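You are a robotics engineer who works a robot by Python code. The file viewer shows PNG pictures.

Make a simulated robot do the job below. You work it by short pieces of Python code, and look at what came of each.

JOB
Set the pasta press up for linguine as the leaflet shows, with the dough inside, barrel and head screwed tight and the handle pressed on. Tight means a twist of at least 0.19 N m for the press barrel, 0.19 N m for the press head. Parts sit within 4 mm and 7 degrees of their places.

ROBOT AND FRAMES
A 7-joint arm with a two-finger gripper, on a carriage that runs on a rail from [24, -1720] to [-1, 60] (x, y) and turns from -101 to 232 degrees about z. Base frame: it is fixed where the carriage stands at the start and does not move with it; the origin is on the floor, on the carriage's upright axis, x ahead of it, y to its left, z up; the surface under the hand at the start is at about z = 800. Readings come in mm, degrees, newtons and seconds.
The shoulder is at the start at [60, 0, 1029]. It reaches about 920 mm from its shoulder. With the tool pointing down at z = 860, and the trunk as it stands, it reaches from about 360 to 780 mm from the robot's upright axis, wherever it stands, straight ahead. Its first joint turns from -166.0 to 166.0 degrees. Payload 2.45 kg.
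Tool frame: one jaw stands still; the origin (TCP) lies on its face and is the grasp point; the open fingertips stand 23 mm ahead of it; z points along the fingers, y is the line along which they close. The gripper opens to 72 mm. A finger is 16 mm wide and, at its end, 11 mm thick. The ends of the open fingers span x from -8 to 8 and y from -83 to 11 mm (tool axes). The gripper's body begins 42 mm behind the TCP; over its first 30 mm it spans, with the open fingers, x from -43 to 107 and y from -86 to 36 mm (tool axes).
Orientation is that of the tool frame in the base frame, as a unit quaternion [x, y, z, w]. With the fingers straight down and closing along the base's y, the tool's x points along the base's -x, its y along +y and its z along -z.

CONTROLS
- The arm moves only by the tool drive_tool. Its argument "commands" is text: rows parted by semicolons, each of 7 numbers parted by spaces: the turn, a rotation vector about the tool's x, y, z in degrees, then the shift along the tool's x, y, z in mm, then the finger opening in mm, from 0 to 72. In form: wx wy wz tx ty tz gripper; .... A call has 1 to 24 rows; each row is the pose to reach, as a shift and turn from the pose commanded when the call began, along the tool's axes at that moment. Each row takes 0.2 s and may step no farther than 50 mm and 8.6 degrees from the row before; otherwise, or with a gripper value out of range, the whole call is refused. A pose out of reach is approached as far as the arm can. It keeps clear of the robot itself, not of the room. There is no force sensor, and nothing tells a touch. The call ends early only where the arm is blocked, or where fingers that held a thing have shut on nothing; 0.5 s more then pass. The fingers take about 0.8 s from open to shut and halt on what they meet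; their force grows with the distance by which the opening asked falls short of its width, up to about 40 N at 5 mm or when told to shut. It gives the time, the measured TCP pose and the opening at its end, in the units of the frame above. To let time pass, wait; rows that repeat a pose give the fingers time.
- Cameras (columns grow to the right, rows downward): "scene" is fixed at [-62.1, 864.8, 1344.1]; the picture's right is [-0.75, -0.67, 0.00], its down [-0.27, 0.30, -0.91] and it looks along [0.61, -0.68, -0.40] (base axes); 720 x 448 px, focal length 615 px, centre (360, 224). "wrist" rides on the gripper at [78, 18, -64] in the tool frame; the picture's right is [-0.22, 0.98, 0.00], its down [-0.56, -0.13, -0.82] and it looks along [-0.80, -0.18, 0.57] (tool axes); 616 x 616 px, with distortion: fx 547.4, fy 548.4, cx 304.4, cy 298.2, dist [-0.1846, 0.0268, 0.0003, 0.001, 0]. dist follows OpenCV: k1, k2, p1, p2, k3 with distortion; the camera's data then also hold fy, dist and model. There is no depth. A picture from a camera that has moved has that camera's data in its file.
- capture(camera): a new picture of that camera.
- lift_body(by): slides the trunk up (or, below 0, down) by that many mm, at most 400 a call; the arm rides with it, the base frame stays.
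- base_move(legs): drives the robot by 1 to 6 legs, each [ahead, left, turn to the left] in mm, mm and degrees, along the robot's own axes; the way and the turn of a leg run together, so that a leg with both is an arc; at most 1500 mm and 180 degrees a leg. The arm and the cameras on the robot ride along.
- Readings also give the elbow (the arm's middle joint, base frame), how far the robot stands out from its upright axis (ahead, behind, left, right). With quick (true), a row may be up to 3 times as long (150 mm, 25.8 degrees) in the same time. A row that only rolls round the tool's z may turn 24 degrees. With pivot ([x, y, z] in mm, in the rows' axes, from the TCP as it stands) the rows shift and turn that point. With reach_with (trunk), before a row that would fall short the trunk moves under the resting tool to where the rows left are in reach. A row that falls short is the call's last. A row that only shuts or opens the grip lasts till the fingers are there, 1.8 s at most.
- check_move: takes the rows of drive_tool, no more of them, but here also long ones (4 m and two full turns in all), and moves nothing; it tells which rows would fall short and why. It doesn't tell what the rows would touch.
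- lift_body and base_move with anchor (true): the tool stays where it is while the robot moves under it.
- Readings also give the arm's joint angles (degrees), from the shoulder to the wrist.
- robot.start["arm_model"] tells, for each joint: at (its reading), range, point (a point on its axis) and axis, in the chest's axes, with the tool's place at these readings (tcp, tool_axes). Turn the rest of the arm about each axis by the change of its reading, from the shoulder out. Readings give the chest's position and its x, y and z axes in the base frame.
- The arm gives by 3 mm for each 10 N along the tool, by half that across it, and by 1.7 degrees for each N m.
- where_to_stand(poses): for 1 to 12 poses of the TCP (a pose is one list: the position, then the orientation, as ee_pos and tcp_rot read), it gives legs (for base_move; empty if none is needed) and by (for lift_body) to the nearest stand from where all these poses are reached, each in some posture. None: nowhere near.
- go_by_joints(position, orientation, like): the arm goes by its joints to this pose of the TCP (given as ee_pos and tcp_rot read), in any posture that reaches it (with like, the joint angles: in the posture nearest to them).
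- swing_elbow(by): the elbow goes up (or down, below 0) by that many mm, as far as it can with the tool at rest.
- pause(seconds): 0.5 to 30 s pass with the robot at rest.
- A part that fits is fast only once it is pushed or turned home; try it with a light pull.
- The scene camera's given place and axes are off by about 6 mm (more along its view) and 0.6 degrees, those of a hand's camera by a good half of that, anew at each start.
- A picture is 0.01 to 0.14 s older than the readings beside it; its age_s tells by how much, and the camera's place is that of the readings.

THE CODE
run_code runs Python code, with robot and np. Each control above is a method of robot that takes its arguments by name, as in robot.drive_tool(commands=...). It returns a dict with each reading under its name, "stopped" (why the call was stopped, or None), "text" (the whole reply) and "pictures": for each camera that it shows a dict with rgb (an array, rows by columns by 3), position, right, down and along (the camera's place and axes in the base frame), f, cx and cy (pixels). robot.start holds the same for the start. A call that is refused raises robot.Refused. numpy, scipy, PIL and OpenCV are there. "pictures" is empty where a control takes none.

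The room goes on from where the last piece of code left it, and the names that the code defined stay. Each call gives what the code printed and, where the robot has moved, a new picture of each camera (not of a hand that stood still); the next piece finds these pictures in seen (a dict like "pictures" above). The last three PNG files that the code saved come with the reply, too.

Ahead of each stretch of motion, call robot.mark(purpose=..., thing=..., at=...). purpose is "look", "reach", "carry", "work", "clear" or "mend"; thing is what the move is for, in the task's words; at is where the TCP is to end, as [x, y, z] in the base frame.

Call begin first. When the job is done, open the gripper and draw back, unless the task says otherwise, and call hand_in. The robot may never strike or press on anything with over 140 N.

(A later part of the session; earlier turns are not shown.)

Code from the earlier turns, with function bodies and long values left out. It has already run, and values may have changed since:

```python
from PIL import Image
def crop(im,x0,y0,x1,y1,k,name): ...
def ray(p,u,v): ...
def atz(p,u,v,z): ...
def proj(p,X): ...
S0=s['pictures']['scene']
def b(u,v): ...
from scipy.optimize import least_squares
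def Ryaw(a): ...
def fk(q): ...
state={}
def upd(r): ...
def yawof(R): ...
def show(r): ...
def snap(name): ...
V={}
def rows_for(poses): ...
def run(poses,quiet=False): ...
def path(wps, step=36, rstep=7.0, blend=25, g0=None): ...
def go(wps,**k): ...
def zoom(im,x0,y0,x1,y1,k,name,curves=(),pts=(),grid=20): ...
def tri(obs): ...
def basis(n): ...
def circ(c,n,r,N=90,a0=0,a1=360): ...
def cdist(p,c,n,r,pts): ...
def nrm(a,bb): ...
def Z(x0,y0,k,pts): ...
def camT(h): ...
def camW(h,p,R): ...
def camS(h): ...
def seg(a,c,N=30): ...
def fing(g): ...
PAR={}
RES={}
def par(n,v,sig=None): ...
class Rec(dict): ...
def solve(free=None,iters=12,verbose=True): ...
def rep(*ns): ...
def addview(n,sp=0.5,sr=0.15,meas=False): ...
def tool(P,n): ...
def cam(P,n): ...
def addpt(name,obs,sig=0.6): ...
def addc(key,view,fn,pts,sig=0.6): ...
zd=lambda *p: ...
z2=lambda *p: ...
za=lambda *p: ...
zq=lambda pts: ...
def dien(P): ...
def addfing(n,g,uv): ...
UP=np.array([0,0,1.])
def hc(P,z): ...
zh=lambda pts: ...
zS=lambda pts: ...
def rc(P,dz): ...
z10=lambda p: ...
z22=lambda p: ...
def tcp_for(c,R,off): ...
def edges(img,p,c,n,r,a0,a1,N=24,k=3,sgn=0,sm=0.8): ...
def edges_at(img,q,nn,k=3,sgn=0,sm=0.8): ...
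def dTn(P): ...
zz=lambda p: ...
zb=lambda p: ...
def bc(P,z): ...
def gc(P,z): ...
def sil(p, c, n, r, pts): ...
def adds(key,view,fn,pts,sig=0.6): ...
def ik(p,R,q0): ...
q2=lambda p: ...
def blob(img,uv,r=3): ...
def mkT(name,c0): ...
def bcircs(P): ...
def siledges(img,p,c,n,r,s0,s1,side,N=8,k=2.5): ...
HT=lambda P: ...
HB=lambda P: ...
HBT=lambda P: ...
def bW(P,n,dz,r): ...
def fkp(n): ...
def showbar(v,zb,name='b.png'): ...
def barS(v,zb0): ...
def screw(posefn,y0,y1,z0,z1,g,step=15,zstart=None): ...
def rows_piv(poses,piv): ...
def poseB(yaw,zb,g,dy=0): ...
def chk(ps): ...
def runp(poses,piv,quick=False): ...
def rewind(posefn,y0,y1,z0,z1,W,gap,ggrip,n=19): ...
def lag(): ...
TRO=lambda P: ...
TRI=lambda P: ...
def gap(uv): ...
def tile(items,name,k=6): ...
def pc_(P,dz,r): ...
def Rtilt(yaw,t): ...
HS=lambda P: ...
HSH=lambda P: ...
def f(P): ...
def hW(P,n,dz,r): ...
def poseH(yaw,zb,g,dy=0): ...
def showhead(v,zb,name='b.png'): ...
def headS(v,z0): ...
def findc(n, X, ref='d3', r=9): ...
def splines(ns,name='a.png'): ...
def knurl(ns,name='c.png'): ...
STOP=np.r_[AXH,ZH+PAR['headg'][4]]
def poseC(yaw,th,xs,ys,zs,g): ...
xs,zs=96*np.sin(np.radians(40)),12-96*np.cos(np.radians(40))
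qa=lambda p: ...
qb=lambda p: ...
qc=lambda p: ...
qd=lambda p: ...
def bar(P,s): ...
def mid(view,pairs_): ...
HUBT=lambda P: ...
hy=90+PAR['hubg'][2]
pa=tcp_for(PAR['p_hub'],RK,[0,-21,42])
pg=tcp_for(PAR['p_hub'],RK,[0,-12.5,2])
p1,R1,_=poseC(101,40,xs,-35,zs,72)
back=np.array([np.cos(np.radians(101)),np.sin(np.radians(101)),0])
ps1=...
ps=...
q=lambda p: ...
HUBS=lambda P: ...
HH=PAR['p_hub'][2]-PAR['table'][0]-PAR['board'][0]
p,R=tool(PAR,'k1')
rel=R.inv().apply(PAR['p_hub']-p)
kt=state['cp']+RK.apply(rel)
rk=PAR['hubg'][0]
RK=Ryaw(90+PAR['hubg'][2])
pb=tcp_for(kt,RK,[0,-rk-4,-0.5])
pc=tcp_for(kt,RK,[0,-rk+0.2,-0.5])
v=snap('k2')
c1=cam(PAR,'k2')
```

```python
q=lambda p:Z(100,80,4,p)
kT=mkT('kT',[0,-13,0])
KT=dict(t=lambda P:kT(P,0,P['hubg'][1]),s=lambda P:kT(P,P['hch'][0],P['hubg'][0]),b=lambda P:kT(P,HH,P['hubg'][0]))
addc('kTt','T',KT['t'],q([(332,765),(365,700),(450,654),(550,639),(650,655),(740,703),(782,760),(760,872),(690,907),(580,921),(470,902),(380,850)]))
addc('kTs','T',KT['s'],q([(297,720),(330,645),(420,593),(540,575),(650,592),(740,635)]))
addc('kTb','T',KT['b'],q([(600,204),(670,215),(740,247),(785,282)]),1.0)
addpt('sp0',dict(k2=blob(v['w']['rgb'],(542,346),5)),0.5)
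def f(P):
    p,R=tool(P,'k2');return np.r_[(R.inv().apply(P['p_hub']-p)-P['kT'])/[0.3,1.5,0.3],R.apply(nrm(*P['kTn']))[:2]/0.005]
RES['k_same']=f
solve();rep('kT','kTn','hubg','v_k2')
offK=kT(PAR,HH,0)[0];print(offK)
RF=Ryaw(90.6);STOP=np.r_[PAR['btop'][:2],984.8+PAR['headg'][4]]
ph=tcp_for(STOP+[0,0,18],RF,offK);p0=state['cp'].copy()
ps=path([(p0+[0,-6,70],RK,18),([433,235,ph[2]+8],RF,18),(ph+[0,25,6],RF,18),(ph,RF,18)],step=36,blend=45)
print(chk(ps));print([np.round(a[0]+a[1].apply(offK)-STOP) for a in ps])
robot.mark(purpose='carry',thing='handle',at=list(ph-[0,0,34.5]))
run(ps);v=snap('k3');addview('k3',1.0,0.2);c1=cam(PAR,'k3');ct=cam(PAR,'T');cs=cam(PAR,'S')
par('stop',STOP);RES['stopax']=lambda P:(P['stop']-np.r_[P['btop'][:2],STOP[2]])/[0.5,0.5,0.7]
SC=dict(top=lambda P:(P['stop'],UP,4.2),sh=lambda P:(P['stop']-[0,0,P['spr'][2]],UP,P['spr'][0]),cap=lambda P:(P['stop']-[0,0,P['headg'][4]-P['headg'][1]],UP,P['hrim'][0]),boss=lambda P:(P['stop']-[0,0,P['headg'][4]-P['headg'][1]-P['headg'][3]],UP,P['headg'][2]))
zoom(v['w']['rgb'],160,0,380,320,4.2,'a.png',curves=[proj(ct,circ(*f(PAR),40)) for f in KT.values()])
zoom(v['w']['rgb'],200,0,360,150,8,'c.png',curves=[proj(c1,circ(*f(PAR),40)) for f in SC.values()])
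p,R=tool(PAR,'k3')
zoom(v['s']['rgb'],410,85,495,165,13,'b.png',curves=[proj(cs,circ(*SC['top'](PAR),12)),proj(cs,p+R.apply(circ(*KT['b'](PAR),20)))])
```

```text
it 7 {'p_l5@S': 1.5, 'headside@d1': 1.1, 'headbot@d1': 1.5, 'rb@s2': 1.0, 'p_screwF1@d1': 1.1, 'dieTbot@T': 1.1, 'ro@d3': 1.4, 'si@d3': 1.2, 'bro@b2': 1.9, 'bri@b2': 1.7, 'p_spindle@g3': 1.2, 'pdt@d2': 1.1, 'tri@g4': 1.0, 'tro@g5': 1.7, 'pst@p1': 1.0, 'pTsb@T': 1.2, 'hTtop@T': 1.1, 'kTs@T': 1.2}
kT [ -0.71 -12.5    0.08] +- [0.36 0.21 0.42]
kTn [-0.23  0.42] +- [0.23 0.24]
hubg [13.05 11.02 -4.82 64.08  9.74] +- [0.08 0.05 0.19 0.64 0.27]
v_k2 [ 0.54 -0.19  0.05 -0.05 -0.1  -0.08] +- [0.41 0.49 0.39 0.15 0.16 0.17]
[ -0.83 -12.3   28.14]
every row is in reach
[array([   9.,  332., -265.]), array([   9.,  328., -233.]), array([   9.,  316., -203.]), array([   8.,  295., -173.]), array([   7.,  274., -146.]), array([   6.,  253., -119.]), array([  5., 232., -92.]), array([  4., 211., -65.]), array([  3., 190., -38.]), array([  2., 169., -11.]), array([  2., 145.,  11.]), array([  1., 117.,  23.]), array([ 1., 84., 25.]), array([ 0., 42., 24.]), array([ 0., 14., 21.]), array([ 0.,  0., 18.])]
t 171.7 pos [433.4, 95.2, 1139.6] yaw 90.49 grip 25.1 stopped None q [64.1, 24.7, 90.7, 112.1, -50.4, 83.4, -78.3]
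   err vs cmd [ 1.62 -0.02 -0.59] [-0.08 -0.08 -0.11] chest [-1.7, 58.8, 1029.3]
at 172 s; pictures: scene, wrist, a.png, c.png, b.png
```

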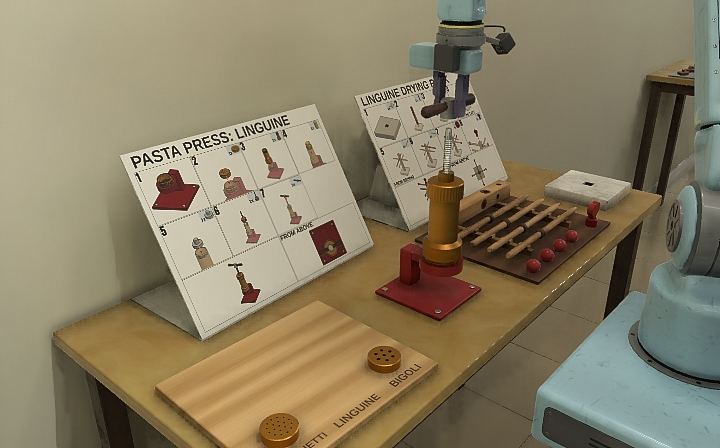

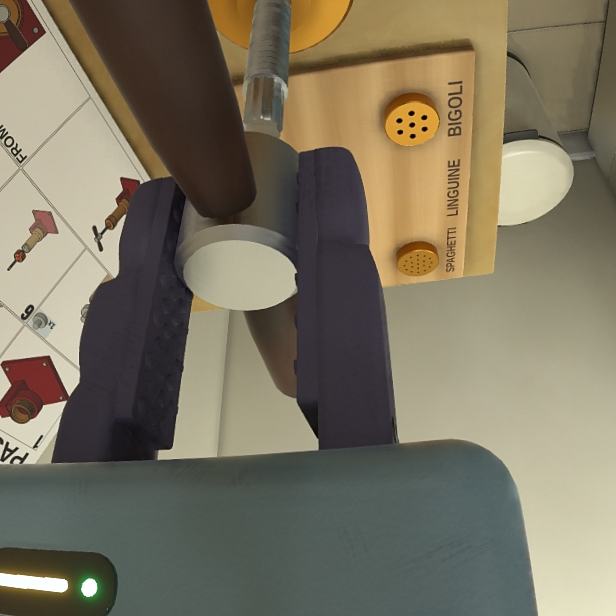

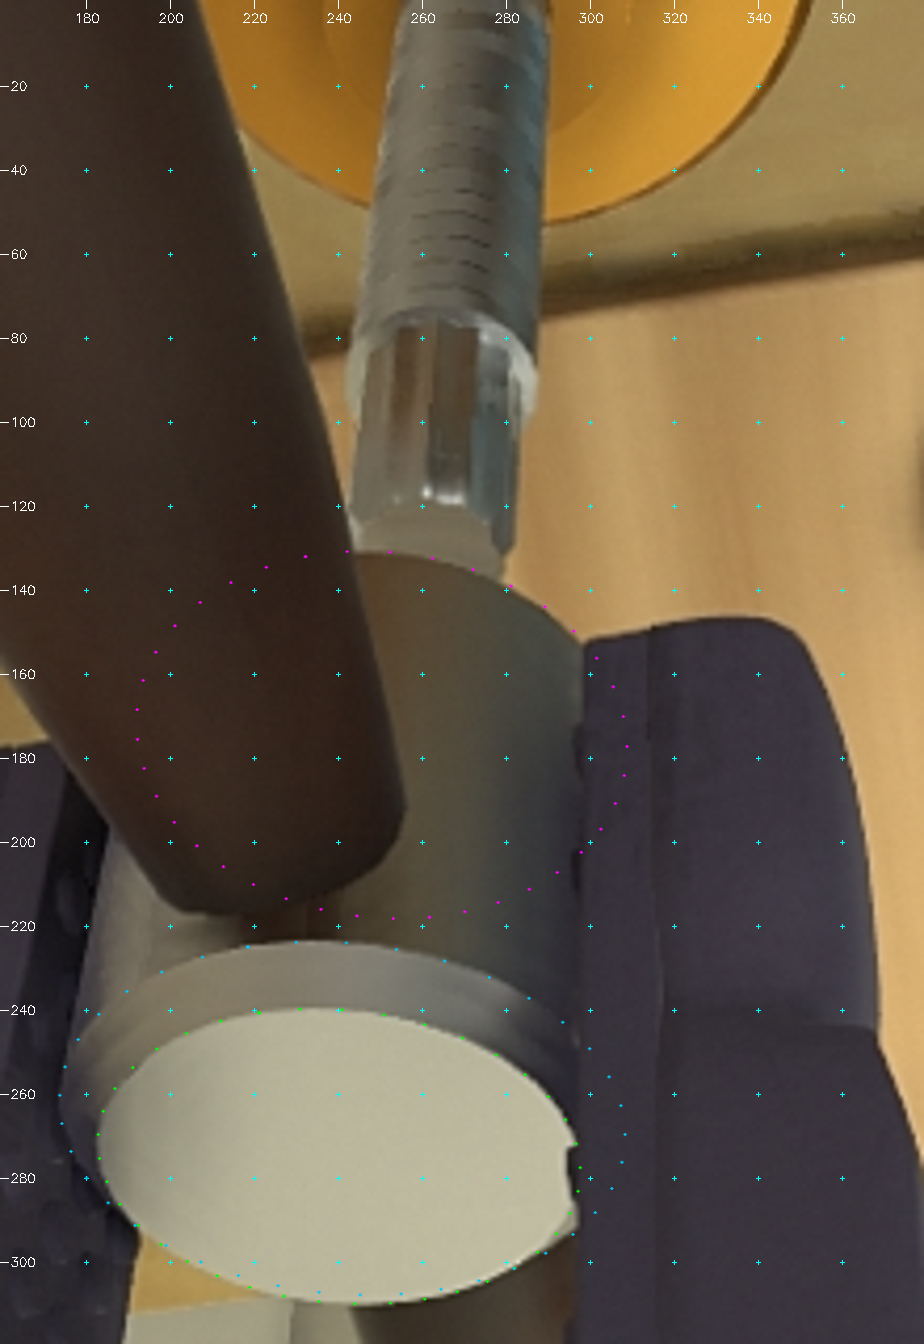

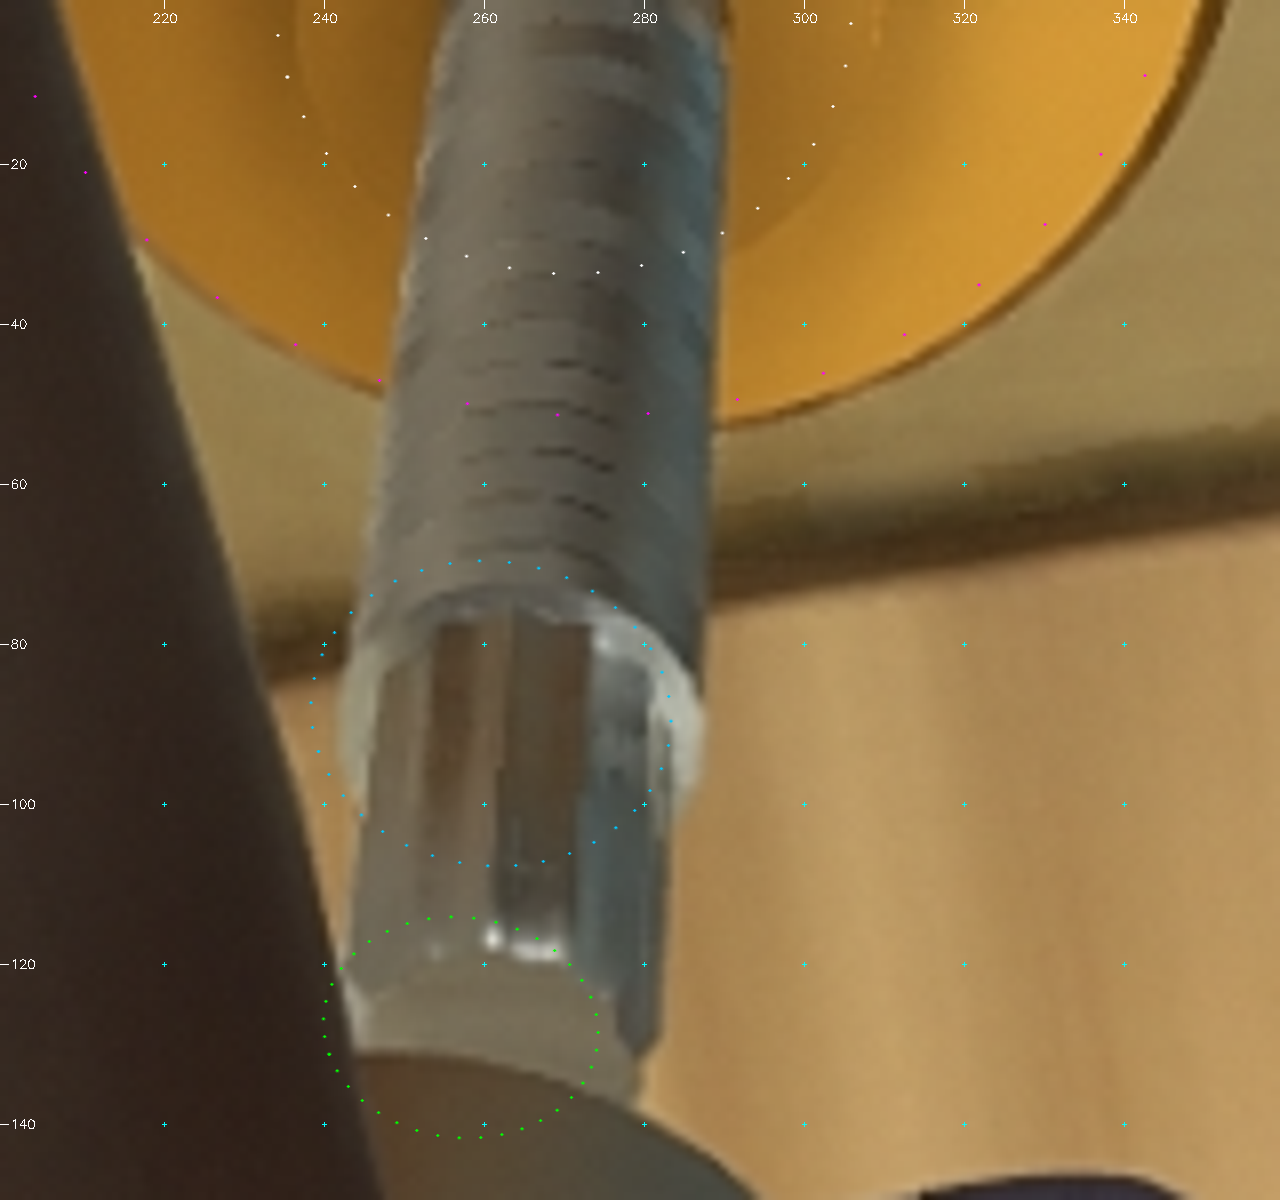

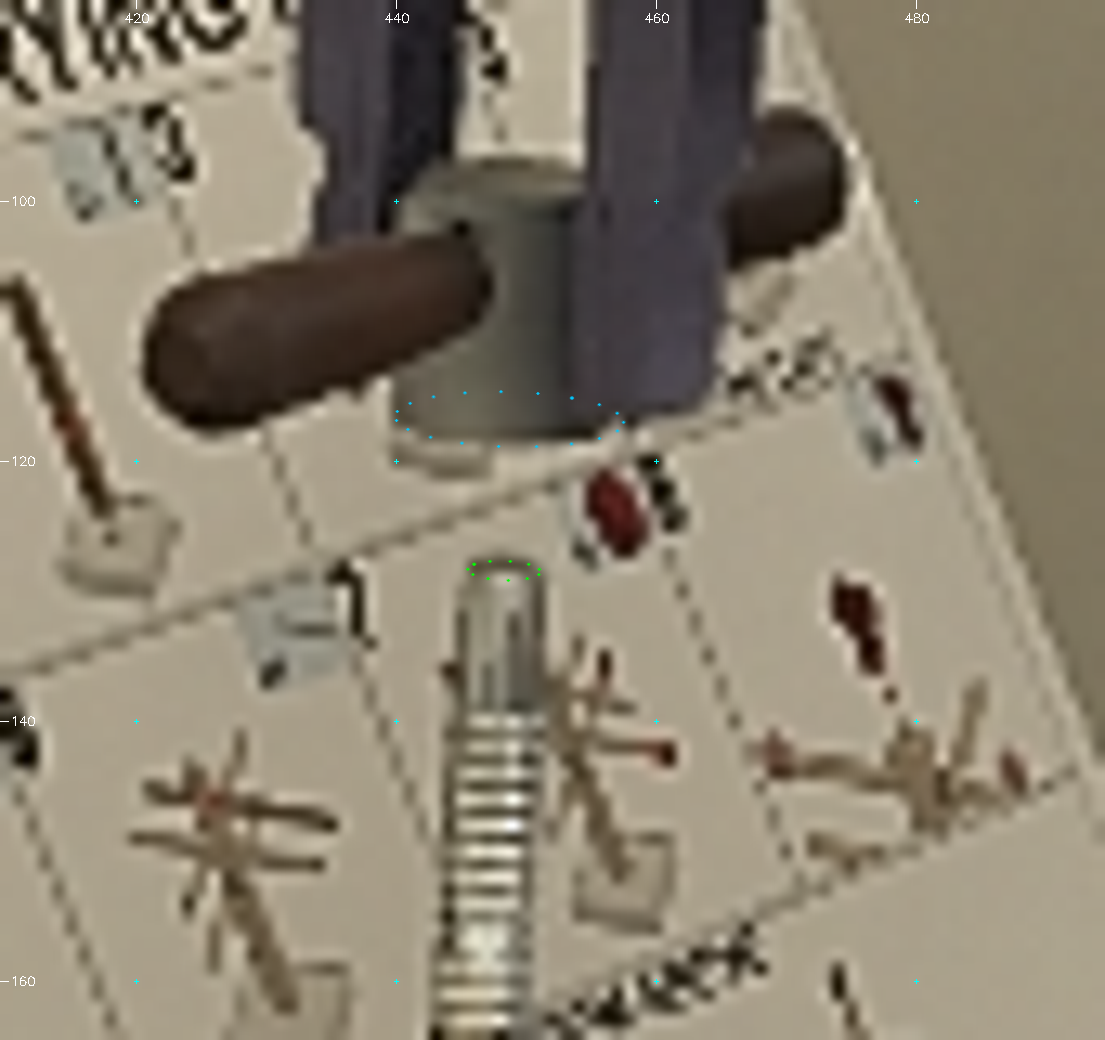

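```python
q=lambda p:Z(200,0,8,p)
addc('ssh','k3',SC['sh'],q([(338,715),(360,650),(420,600),(490,583),(570,593),(645,632),(692,690),(702,740),(688,795),(350,780)]))
addc('scap','k3',SC['cap'],q([(160,262),(250,327),(370,387),(740,420),(880,380),(1010,295),(1110,188),(1185,50)]))
addc('sboss','k3',SC['boss'],q([(297,50),(330,150),(385,212),(760,230),(830,165),(877,40)]),1.0)
adds('sss','k3',SC['sh'],q([(421,150),(398,300),(375,470),(723,180),(717,350),(710,520)]))
addpt('big0',dict(k3=blob(v['w']['rgb'],(412,123.5),4)),0.5)
addc('stop','S',SC['top'],Z(410,85,13,[(505,558),(467,570),(541,571)]),0.5)
def kW(P,n):
    p,R=tool(P,n);c,nn,r_=KT['b'](P);return p+R.apply(c),R.apply(nn),r_
addc('k3b','S',lambda P:kW(P,'k3'),Z(410,85,13,[(392,410),(460,440),(520,444),(590,439)]),0.5)
solve();rep('stop','v_k3','kT','kTn')
d=PAR['stop']-kW(PAR,'k3')[0];print(d,kW(PAR,'k3')[1]*57.3,tool(PAR,'k3')[0]-state['cp'])
c1=cam(PAR,'k3')
for uv in q([(432,720),(503,720),(587,720),(648,720)]):
    o,dd=ray(c1,*uv);t=np.linspace(80,200,6000);X=o+t[:,None]*dd;e=X[:,:2]-PAR['stop'][:2];i=np.argmax(np.linalg.norm(e,axis=1)<4.95);print(np.degrees(np.arctan2(e[i,1],e[i,0])),end=' ')
zoom(v['w']['rgb'],200,0,360,150,8,'c.png',curves=[proj(c1,circ(*f(PAR),40)) for f in SC.values()])
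```

```text
it 11 {'p_l5@S': 1.5, 'headside@d1': 1.1, 'headbot@d1': 1.5, 'rb@s2': 1.0, 'p_screwF1@d1': 1.2, 'dieTbot@T': 1.1, 'ro@d3': 1.4, 'si@d3': 1.2, 'bro@b2': 1.9, 'bri@b2': 1.7, 'p_spindle@g3': 1.2, 'pdt@d2': 1.1, 'tri@g4': 1.0, 'tro@g5': 1.7, 'pst@p1': 1.0, 'pTsb@T': 1.2, 'hTtop@T': 1.1, 'kTt@T': 1.0, 'kTs@T': 1.2}
stop [ 444.07   96.31 1094.34] +- [0.4  0.41 0.45]
v_k3 [ 0.85 -0.39 -0.26 -0.11  0.03 -0.15] +- [0.44 0.53 0.49 0.09 0.09 0.14]
kT [ -0.62 -12.48   0.06] +- [0.33 0.2  0.39]
kTn [-0.24  0.41] +- [0.23 0.24]
[ -1.31   0.72 -17.29] [ -0.41   0.11 -57.3 ] [ 1.33 -0.4  -0.44]
-75.18449264485953 -103.08203923426358 -134.43597209464542 -165.63553206772363
at 172 s; pictures: c.png
```

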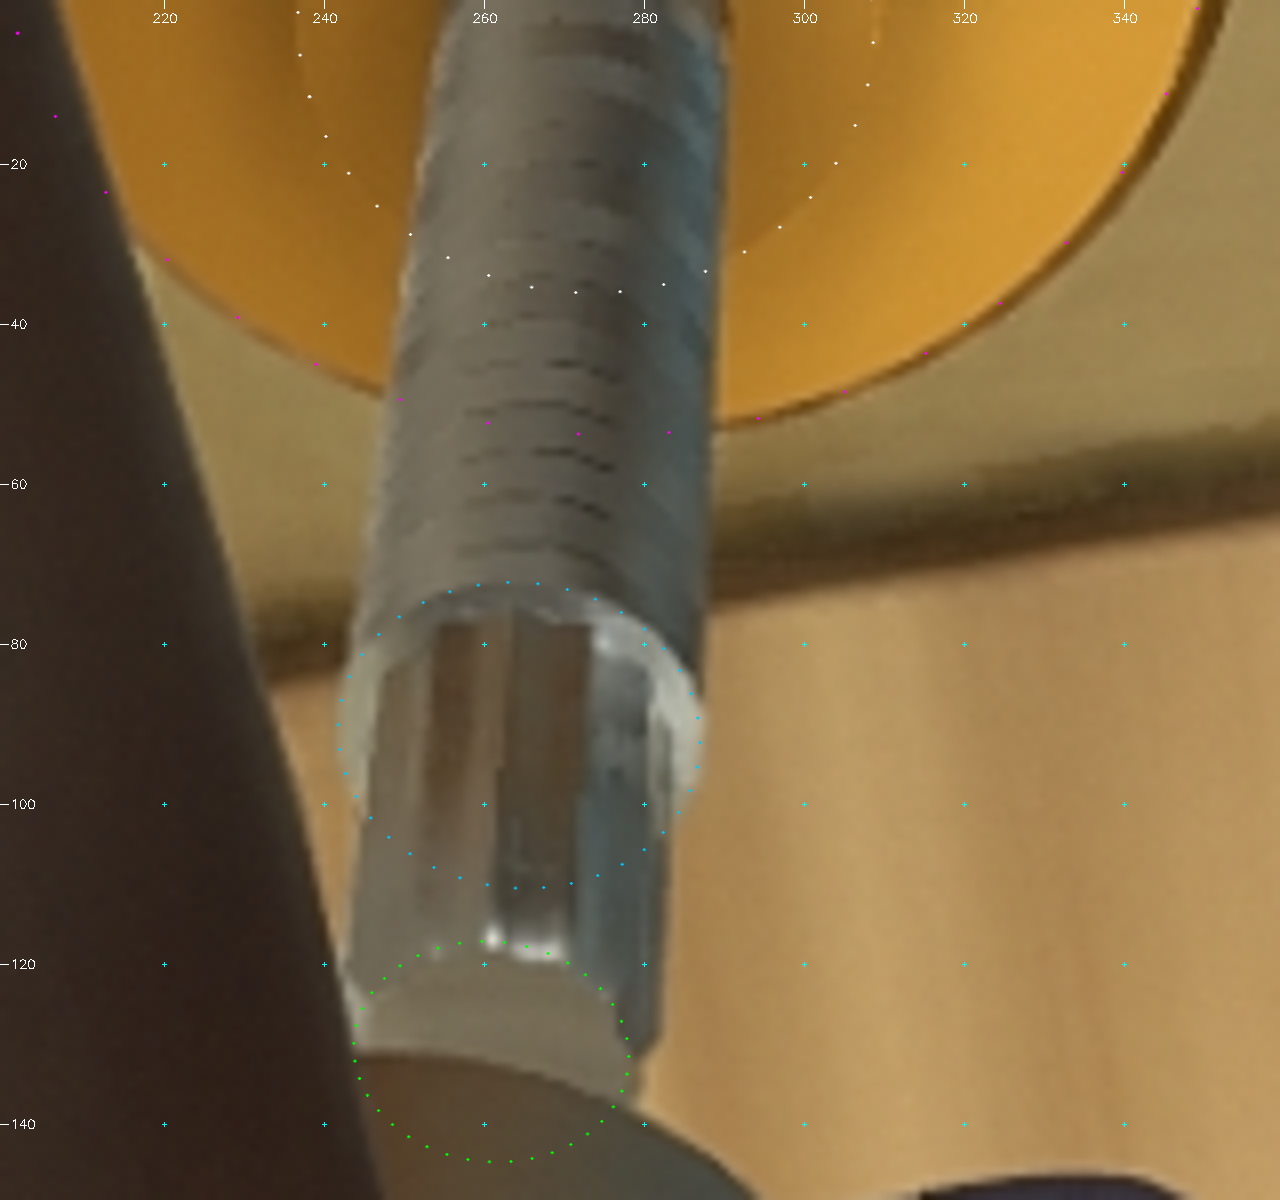

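```python
pk=state['cp']+[-1.2,0.65,-17.3]   # hub bottom level with the spindle top
robot.mark(purpose='carry',thing='handle',at=list(pk-[0,0,16.6]))
run([(pk+[0,0,h],RF,18) for h in(13,7,2.5,-0.5,-4,-8)])
v=snap('k4');addview('k4',1.0,0.2);print(fkp('k4')-v['cp'],fkp('k3')-V['k3']['cp']);ct=cam(PAR,'T');cs=cam(PAR,'S')
def depth(v,d0):
    # how far the spindle top is inside the hub, from the cap's rim in the wrist picture
    x=np.array([offK[0],offK[1],offK[2]-d0+PAR['headg'][4]-PAR['headg'][1]])
    for k in(7,3):
        pts=np.vstack([edges(v['w']['rgb'],ct,x,UP,PAR['hrim'][0],a0,a1,10,k,sgn=-1) for a0,a1 in((95,165),(222,245))])
        o=least_squares(lambda y:np.r_[cdist(ct,y,UP,PAR['hrim'][0],pts),(y[0]-offK[0])/0.05],x,loss='soft_l1');x=o.x
    return np.round(x[:2]-offK[:2],2),round(offK[2]+PAR['headg'][4]-PAR['headg'][1]-x[2],2),pts
offK=kT(PAR,HH,0)[0]
print(depth(V['k3'],-17.3)[:2]);dd=depth(v,7);print(dd[:2])
def showk(v,dd):
    zoom(v['w']['rgb'],160,0,380,320,4,'a.png',curves=[proj(ct,circ(*f(PAR),40)) for f in KT.values()],pts=dd[2])
    zoom(v['s']['rgb'],405,95,490,205,10,'b.png',curves=[proj(cs,circ(PAR['stop']-[0,0,16.6],UP,13,20))])
showk(v,dd)
```

```text
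t 173.2 pos [431.5, 95.9, 1114.0] yaw 90.49 grip 25.1 stopped None q [62.3, 25.7, 88.5, 115.4, -50.6, 78.8, -74.7]
   err vs cmd [ 0.92  0.03 -0.89] [-0.08 -0.08 -0.11] chest [-1.6, 58.6, 1029.3]
[ 0.42 -0.76 -0.63] [ 1.14 -0.81 -1.61]
(array([0.  , 1.49]), np.float64(-16.01))
(array([-0.  , -0.27]), np.float64(6.85))
at 173 s; pictures: scene, wrist, a.png, b.png
```

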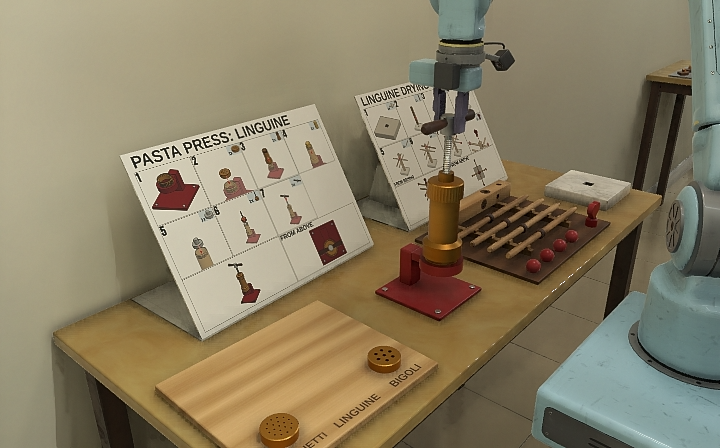

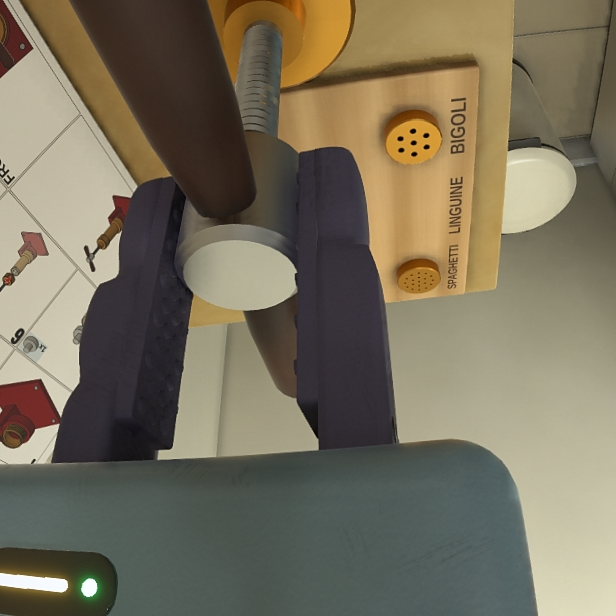

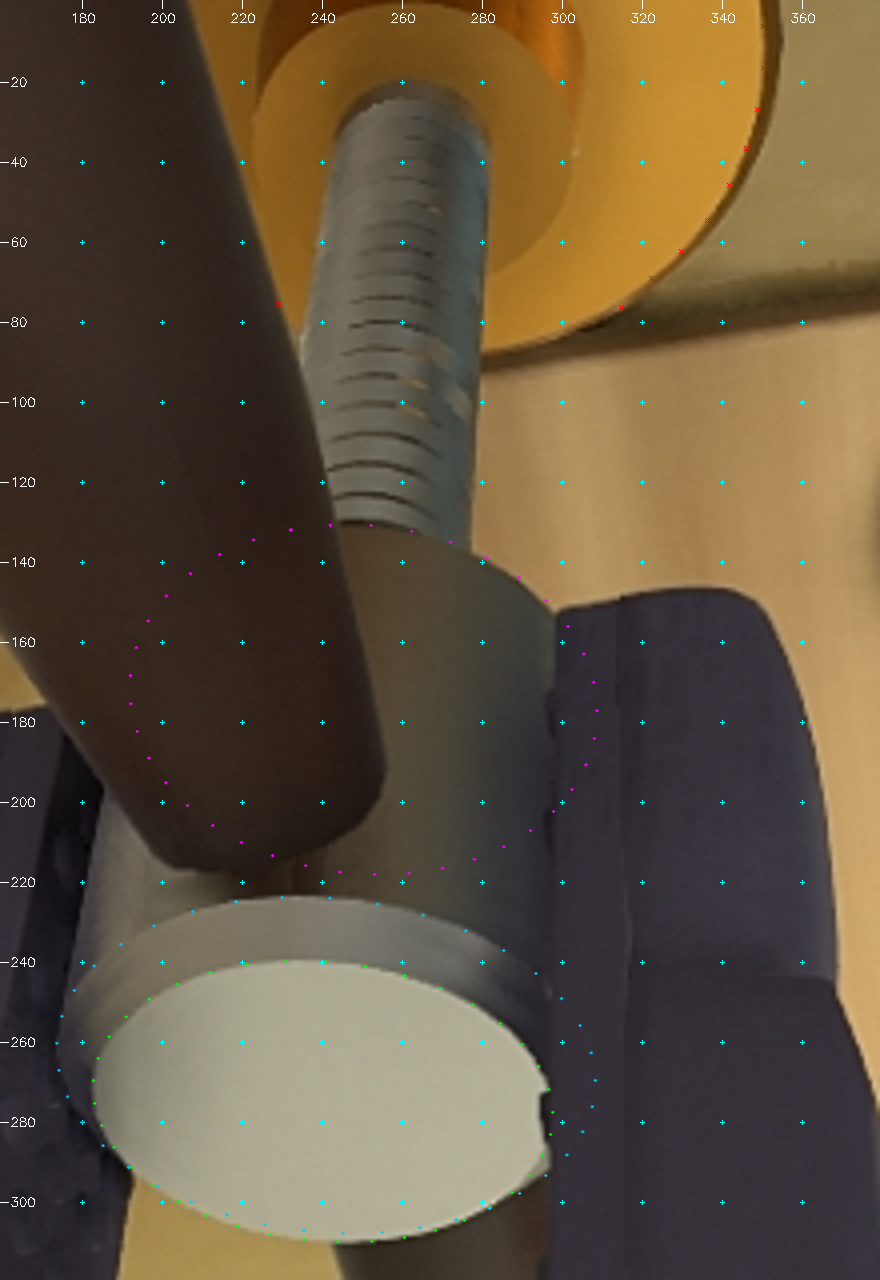

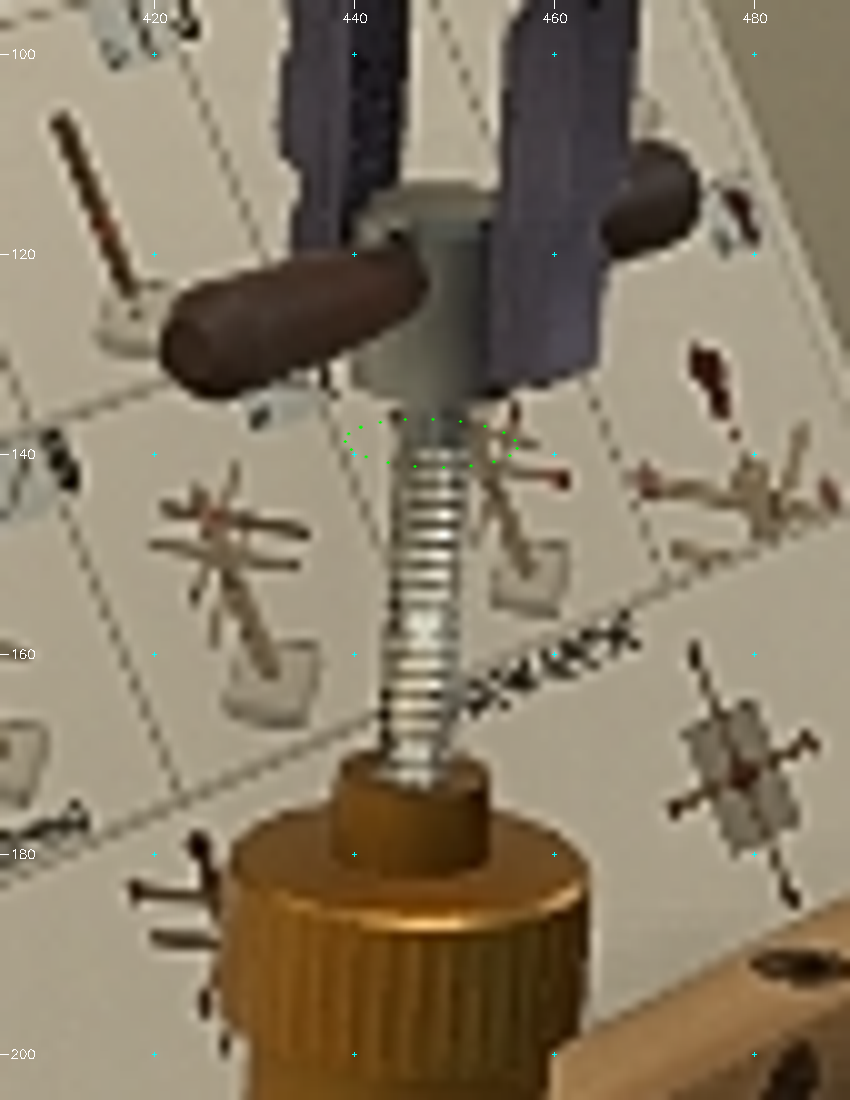

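```python
robot.mark(purpose='work',thing='handle',at=list(pk-[0,0,16.6]))
run([(pk+[0,0,h],RF,18) for h in(-11,-15,-19,-22.5,-24.6)])
v=snap('k5');print(fkp('k5')-v['cp'],(v['p']-pk)[2]);dd=depth(v,16);print(dd[:2]);showk(v,dd)
```

```text
t 174.4 pos [432.0, 95.3, 1105.8] yaw 90.40 grip 25.1 stopped None q [61.3, 26.1, 87.3, 116.5, -50.9, 76.8, -73.1]
   err vs cmd [ 1.42 -0.57  7.51] [-0.08 -0.41 -0.2 ] chest [-0.9, 57.4, 1029.9]
[ 1.31 -0.55  6.53] -17.09089023757565
(array([-0.  ,  0.34]), np.float64(16.07))
at 174 s; pictures: scene, wrist, a.png, b.png
```

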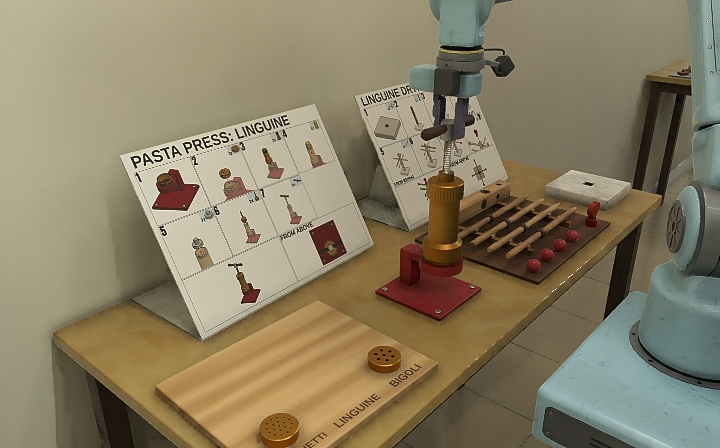

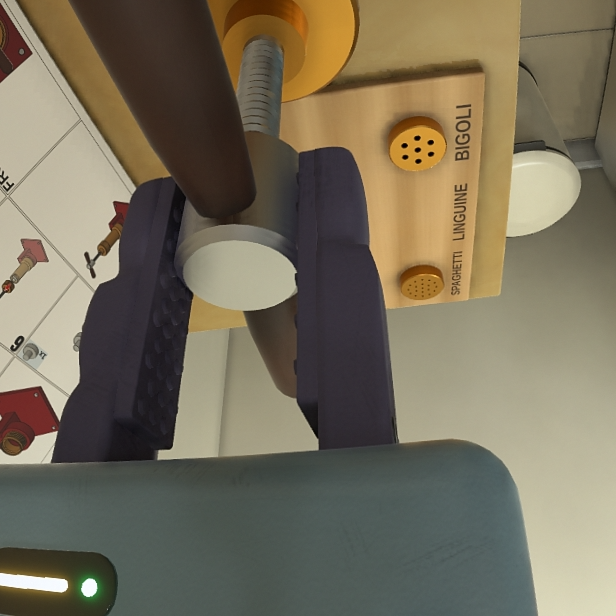

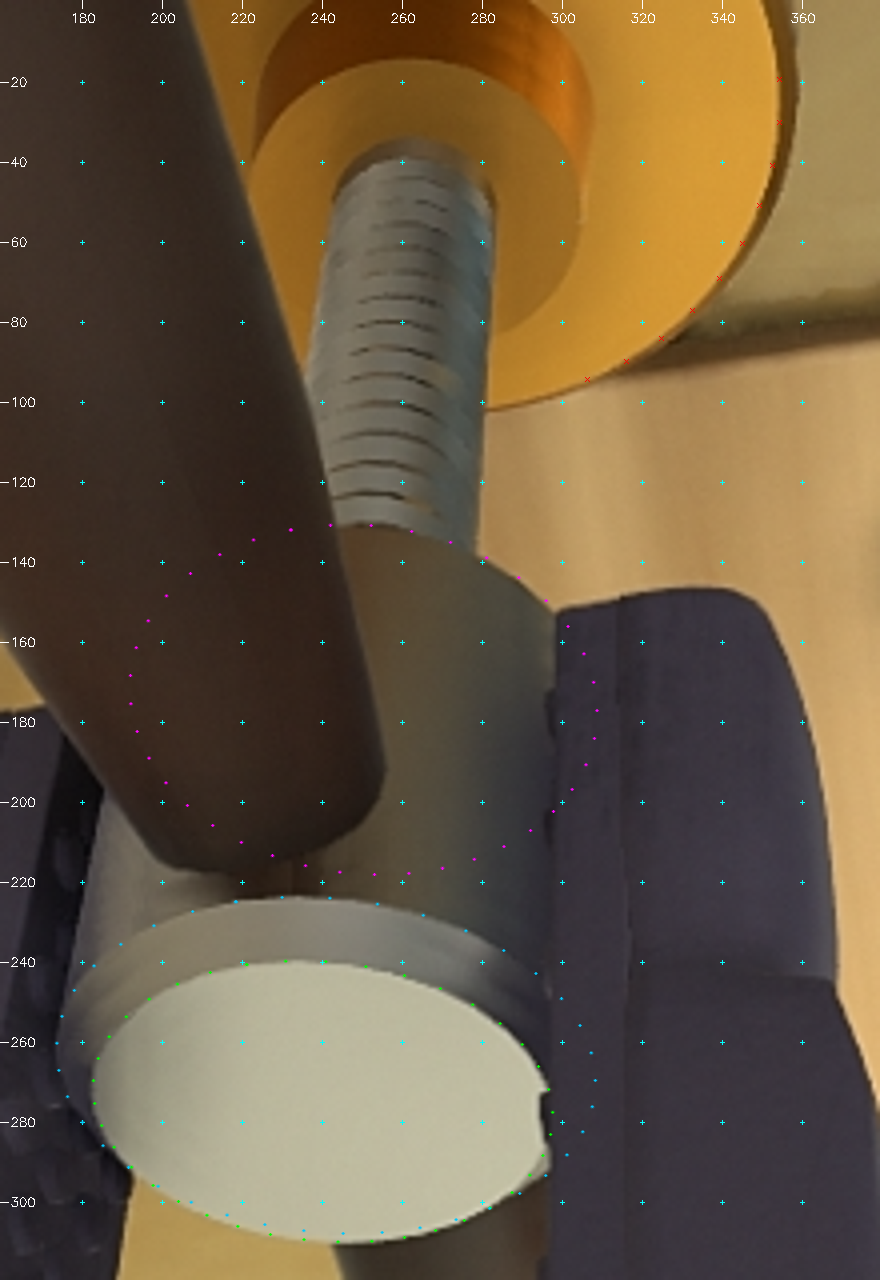

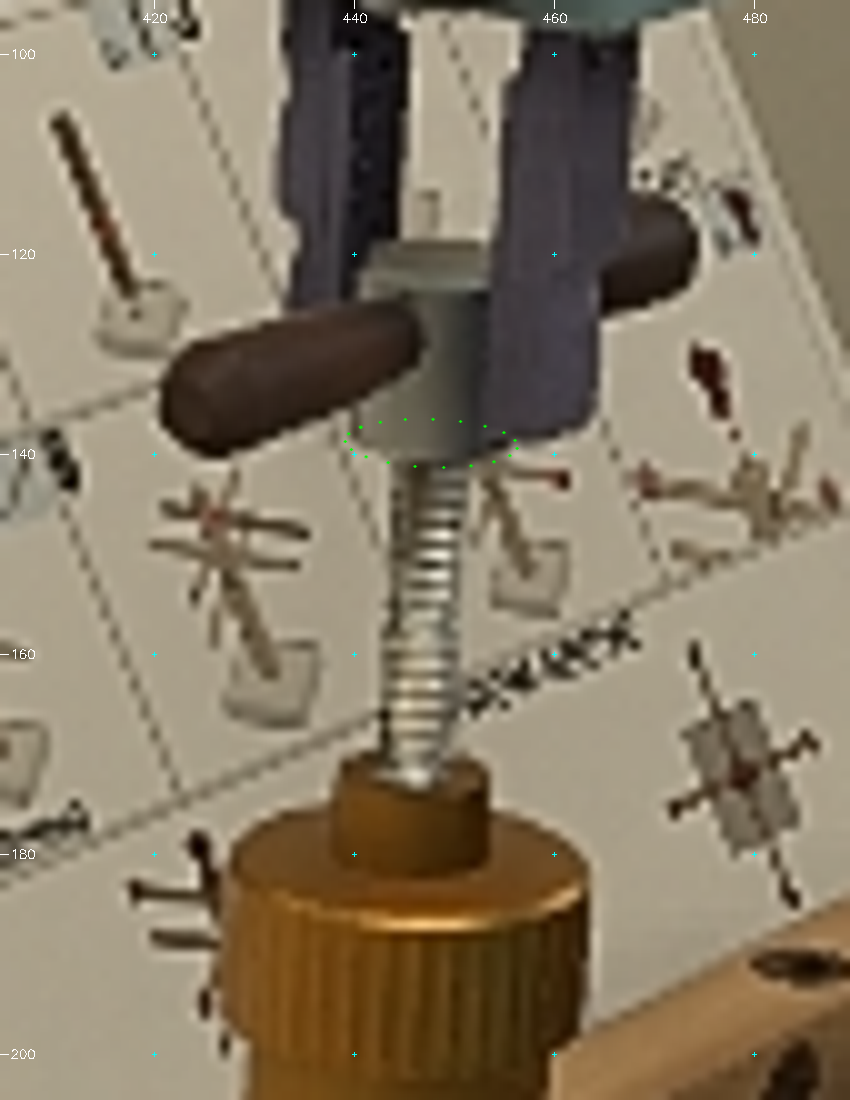

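```python
robot.mark(purpose='work',thing='handle',at=list(pk-[0,0,15.2]))
run([(pk+[0,0,h],RF,18) for h in(-20.5,-17,-15.2)])
v=snap('k6');print(fkp('k6')-v['cp'],(v['p']-pk)[2]);dd=depth(v,16);print(dd[:2])
A=np.hstack([V[n_]['w']['rgb'][0:160,210:370] for n_ in('k5','k6')]);Image.fromarray(A).resize((A.shape[1]*4,A.shape[0]*4),Image.BICUBIC).save('a.png')
A=np.hstack([V[n_]['s']['rgb'][105:180,415:480] for n_ in('k5','k6')]);Image.fromarray(A).resize((A.shape[1]*10,A.shape[0]*10),Image.BICUBIC).save('b.png')
```

```text
t 175.2 pos [432.0, 95.1, 1105.9] yaw 90.49 grip 25.1 stopped None q [62.1, 26.6, 88.5, 116.5, -51.5, 77.4, -72.8]
   err vs cmd [ 1.42 -0.77 -1.79] [-0.16 -0.33 -0.11] chest [-0.2, 58.5, 1028.4]
[ 0.34 -1.53 -0.91] -16.990890237575513
(array([-0.  ,  0.16]), np.float64(16.15))
at 175 s; pictures: scene, wrist, a.png, b.png
```

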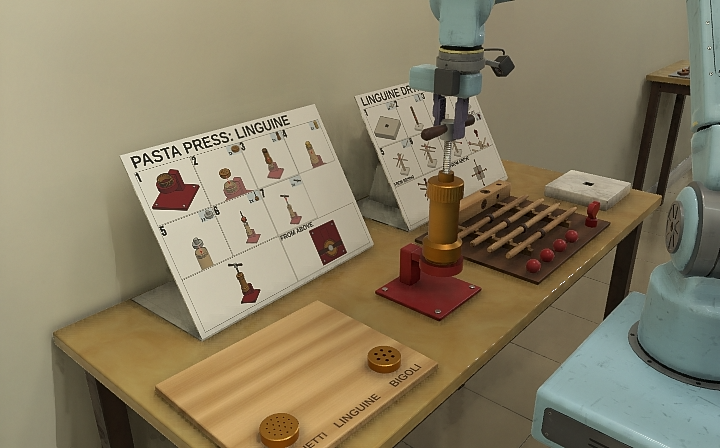

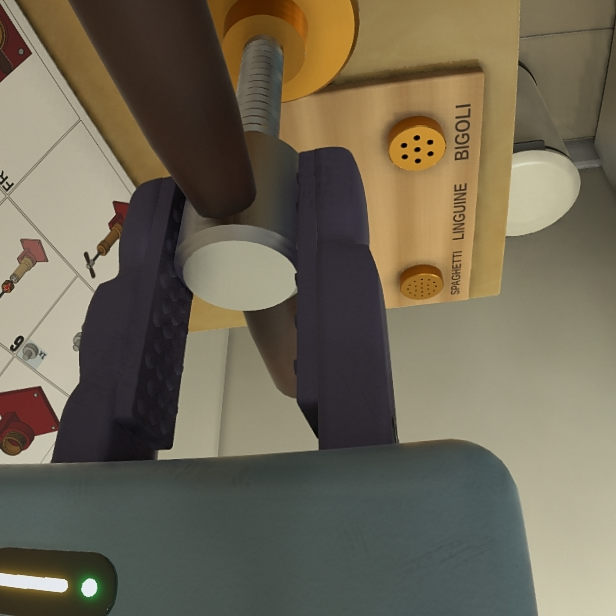

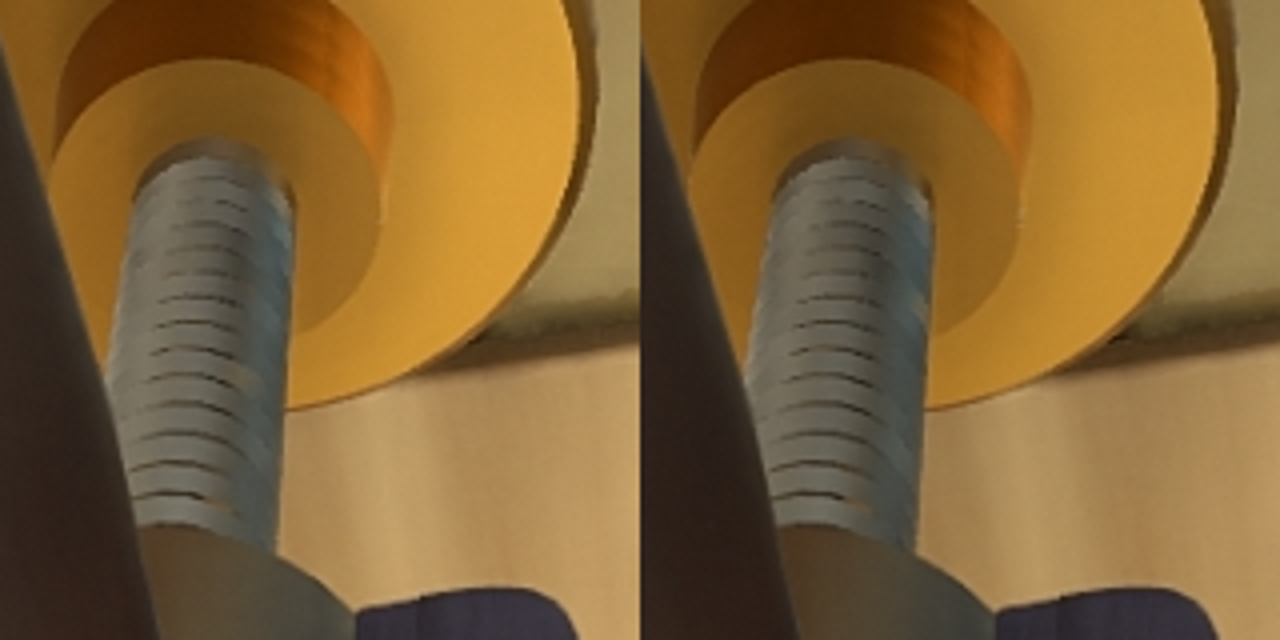

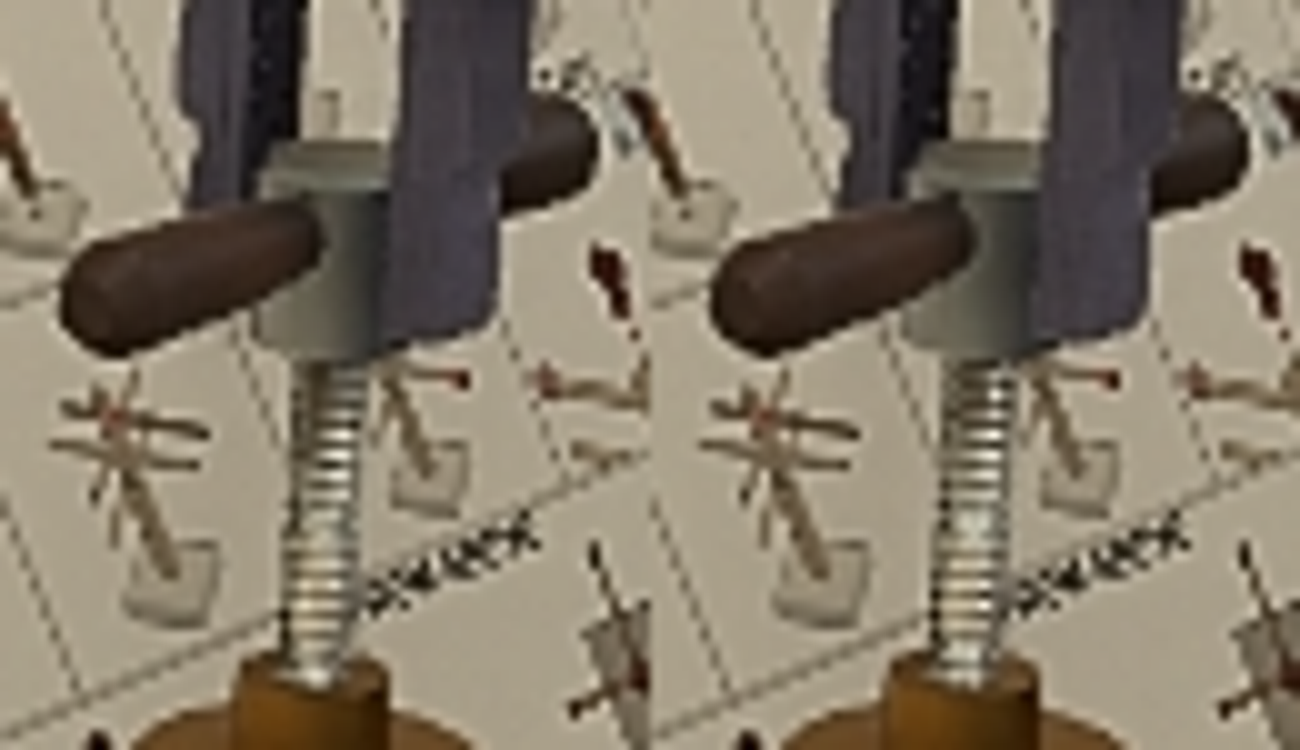

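```python
p0=pk+[0,0,-16.6];ty=RF.apply([0,1,0]);pend=p0+ty*35+[0,-75,85]
ps=[(p0,RF,32),(p0+ty*2,RF,42),(p0+ty*6+[0,0,3],RF,52),(p0+ty*10+[0,0,16],RF,62),(p0+ty*14+[0,-3,38],RF,70),(p0+ty*20+[0,-20,62],RF,72),(p0+ty*28+[0,-48,77],RF,72),(p0+ty*33+[0,-68,83],RF,72),(pend,RF,72)]
print(chk(ps))
robot.mark(purpose='clear',thing='handle',at=list(pend))
run(ps);v=snap('end');addview('end',1,0.2);c1=cam(PAR,'end')
hb=PAR['stop']+[0,0,-16.6+HH];ax_=[hb+[-0.011*s_,s_,-9.7] for s_ in np.linspace(-64,64,17)]
zoom(v['s']['rgb'],360,95,520,330,5.5,'a.png',curves=[proj(cs,ax_),proj(cs,circ(hb,UP,11,16))])
D=np.abs(v['s']['rgb'].astype(int)-S0['rgb'].astype(int)).sum(2);Image.fromarray(np.clip(D*2,0,255).astype(np.uint8)).resize((1440,896)).save('b.png')
```

```text
every row is in reach
t 177.4 pos [395.7, 20.5, 1189.6] yaw 90.81 grip 71.7 stopped None q [88.8, 26.7, 108.7, 110.8, -54.2, 95.1, -92.4]
   err vs cmd [ 0.12 -0.   -1.69] [0.16 0.   0.21] chest [-0.6, 58.5, 1028.7]
at 177 s; pictures: scene, wrist, a.png, b.png
```

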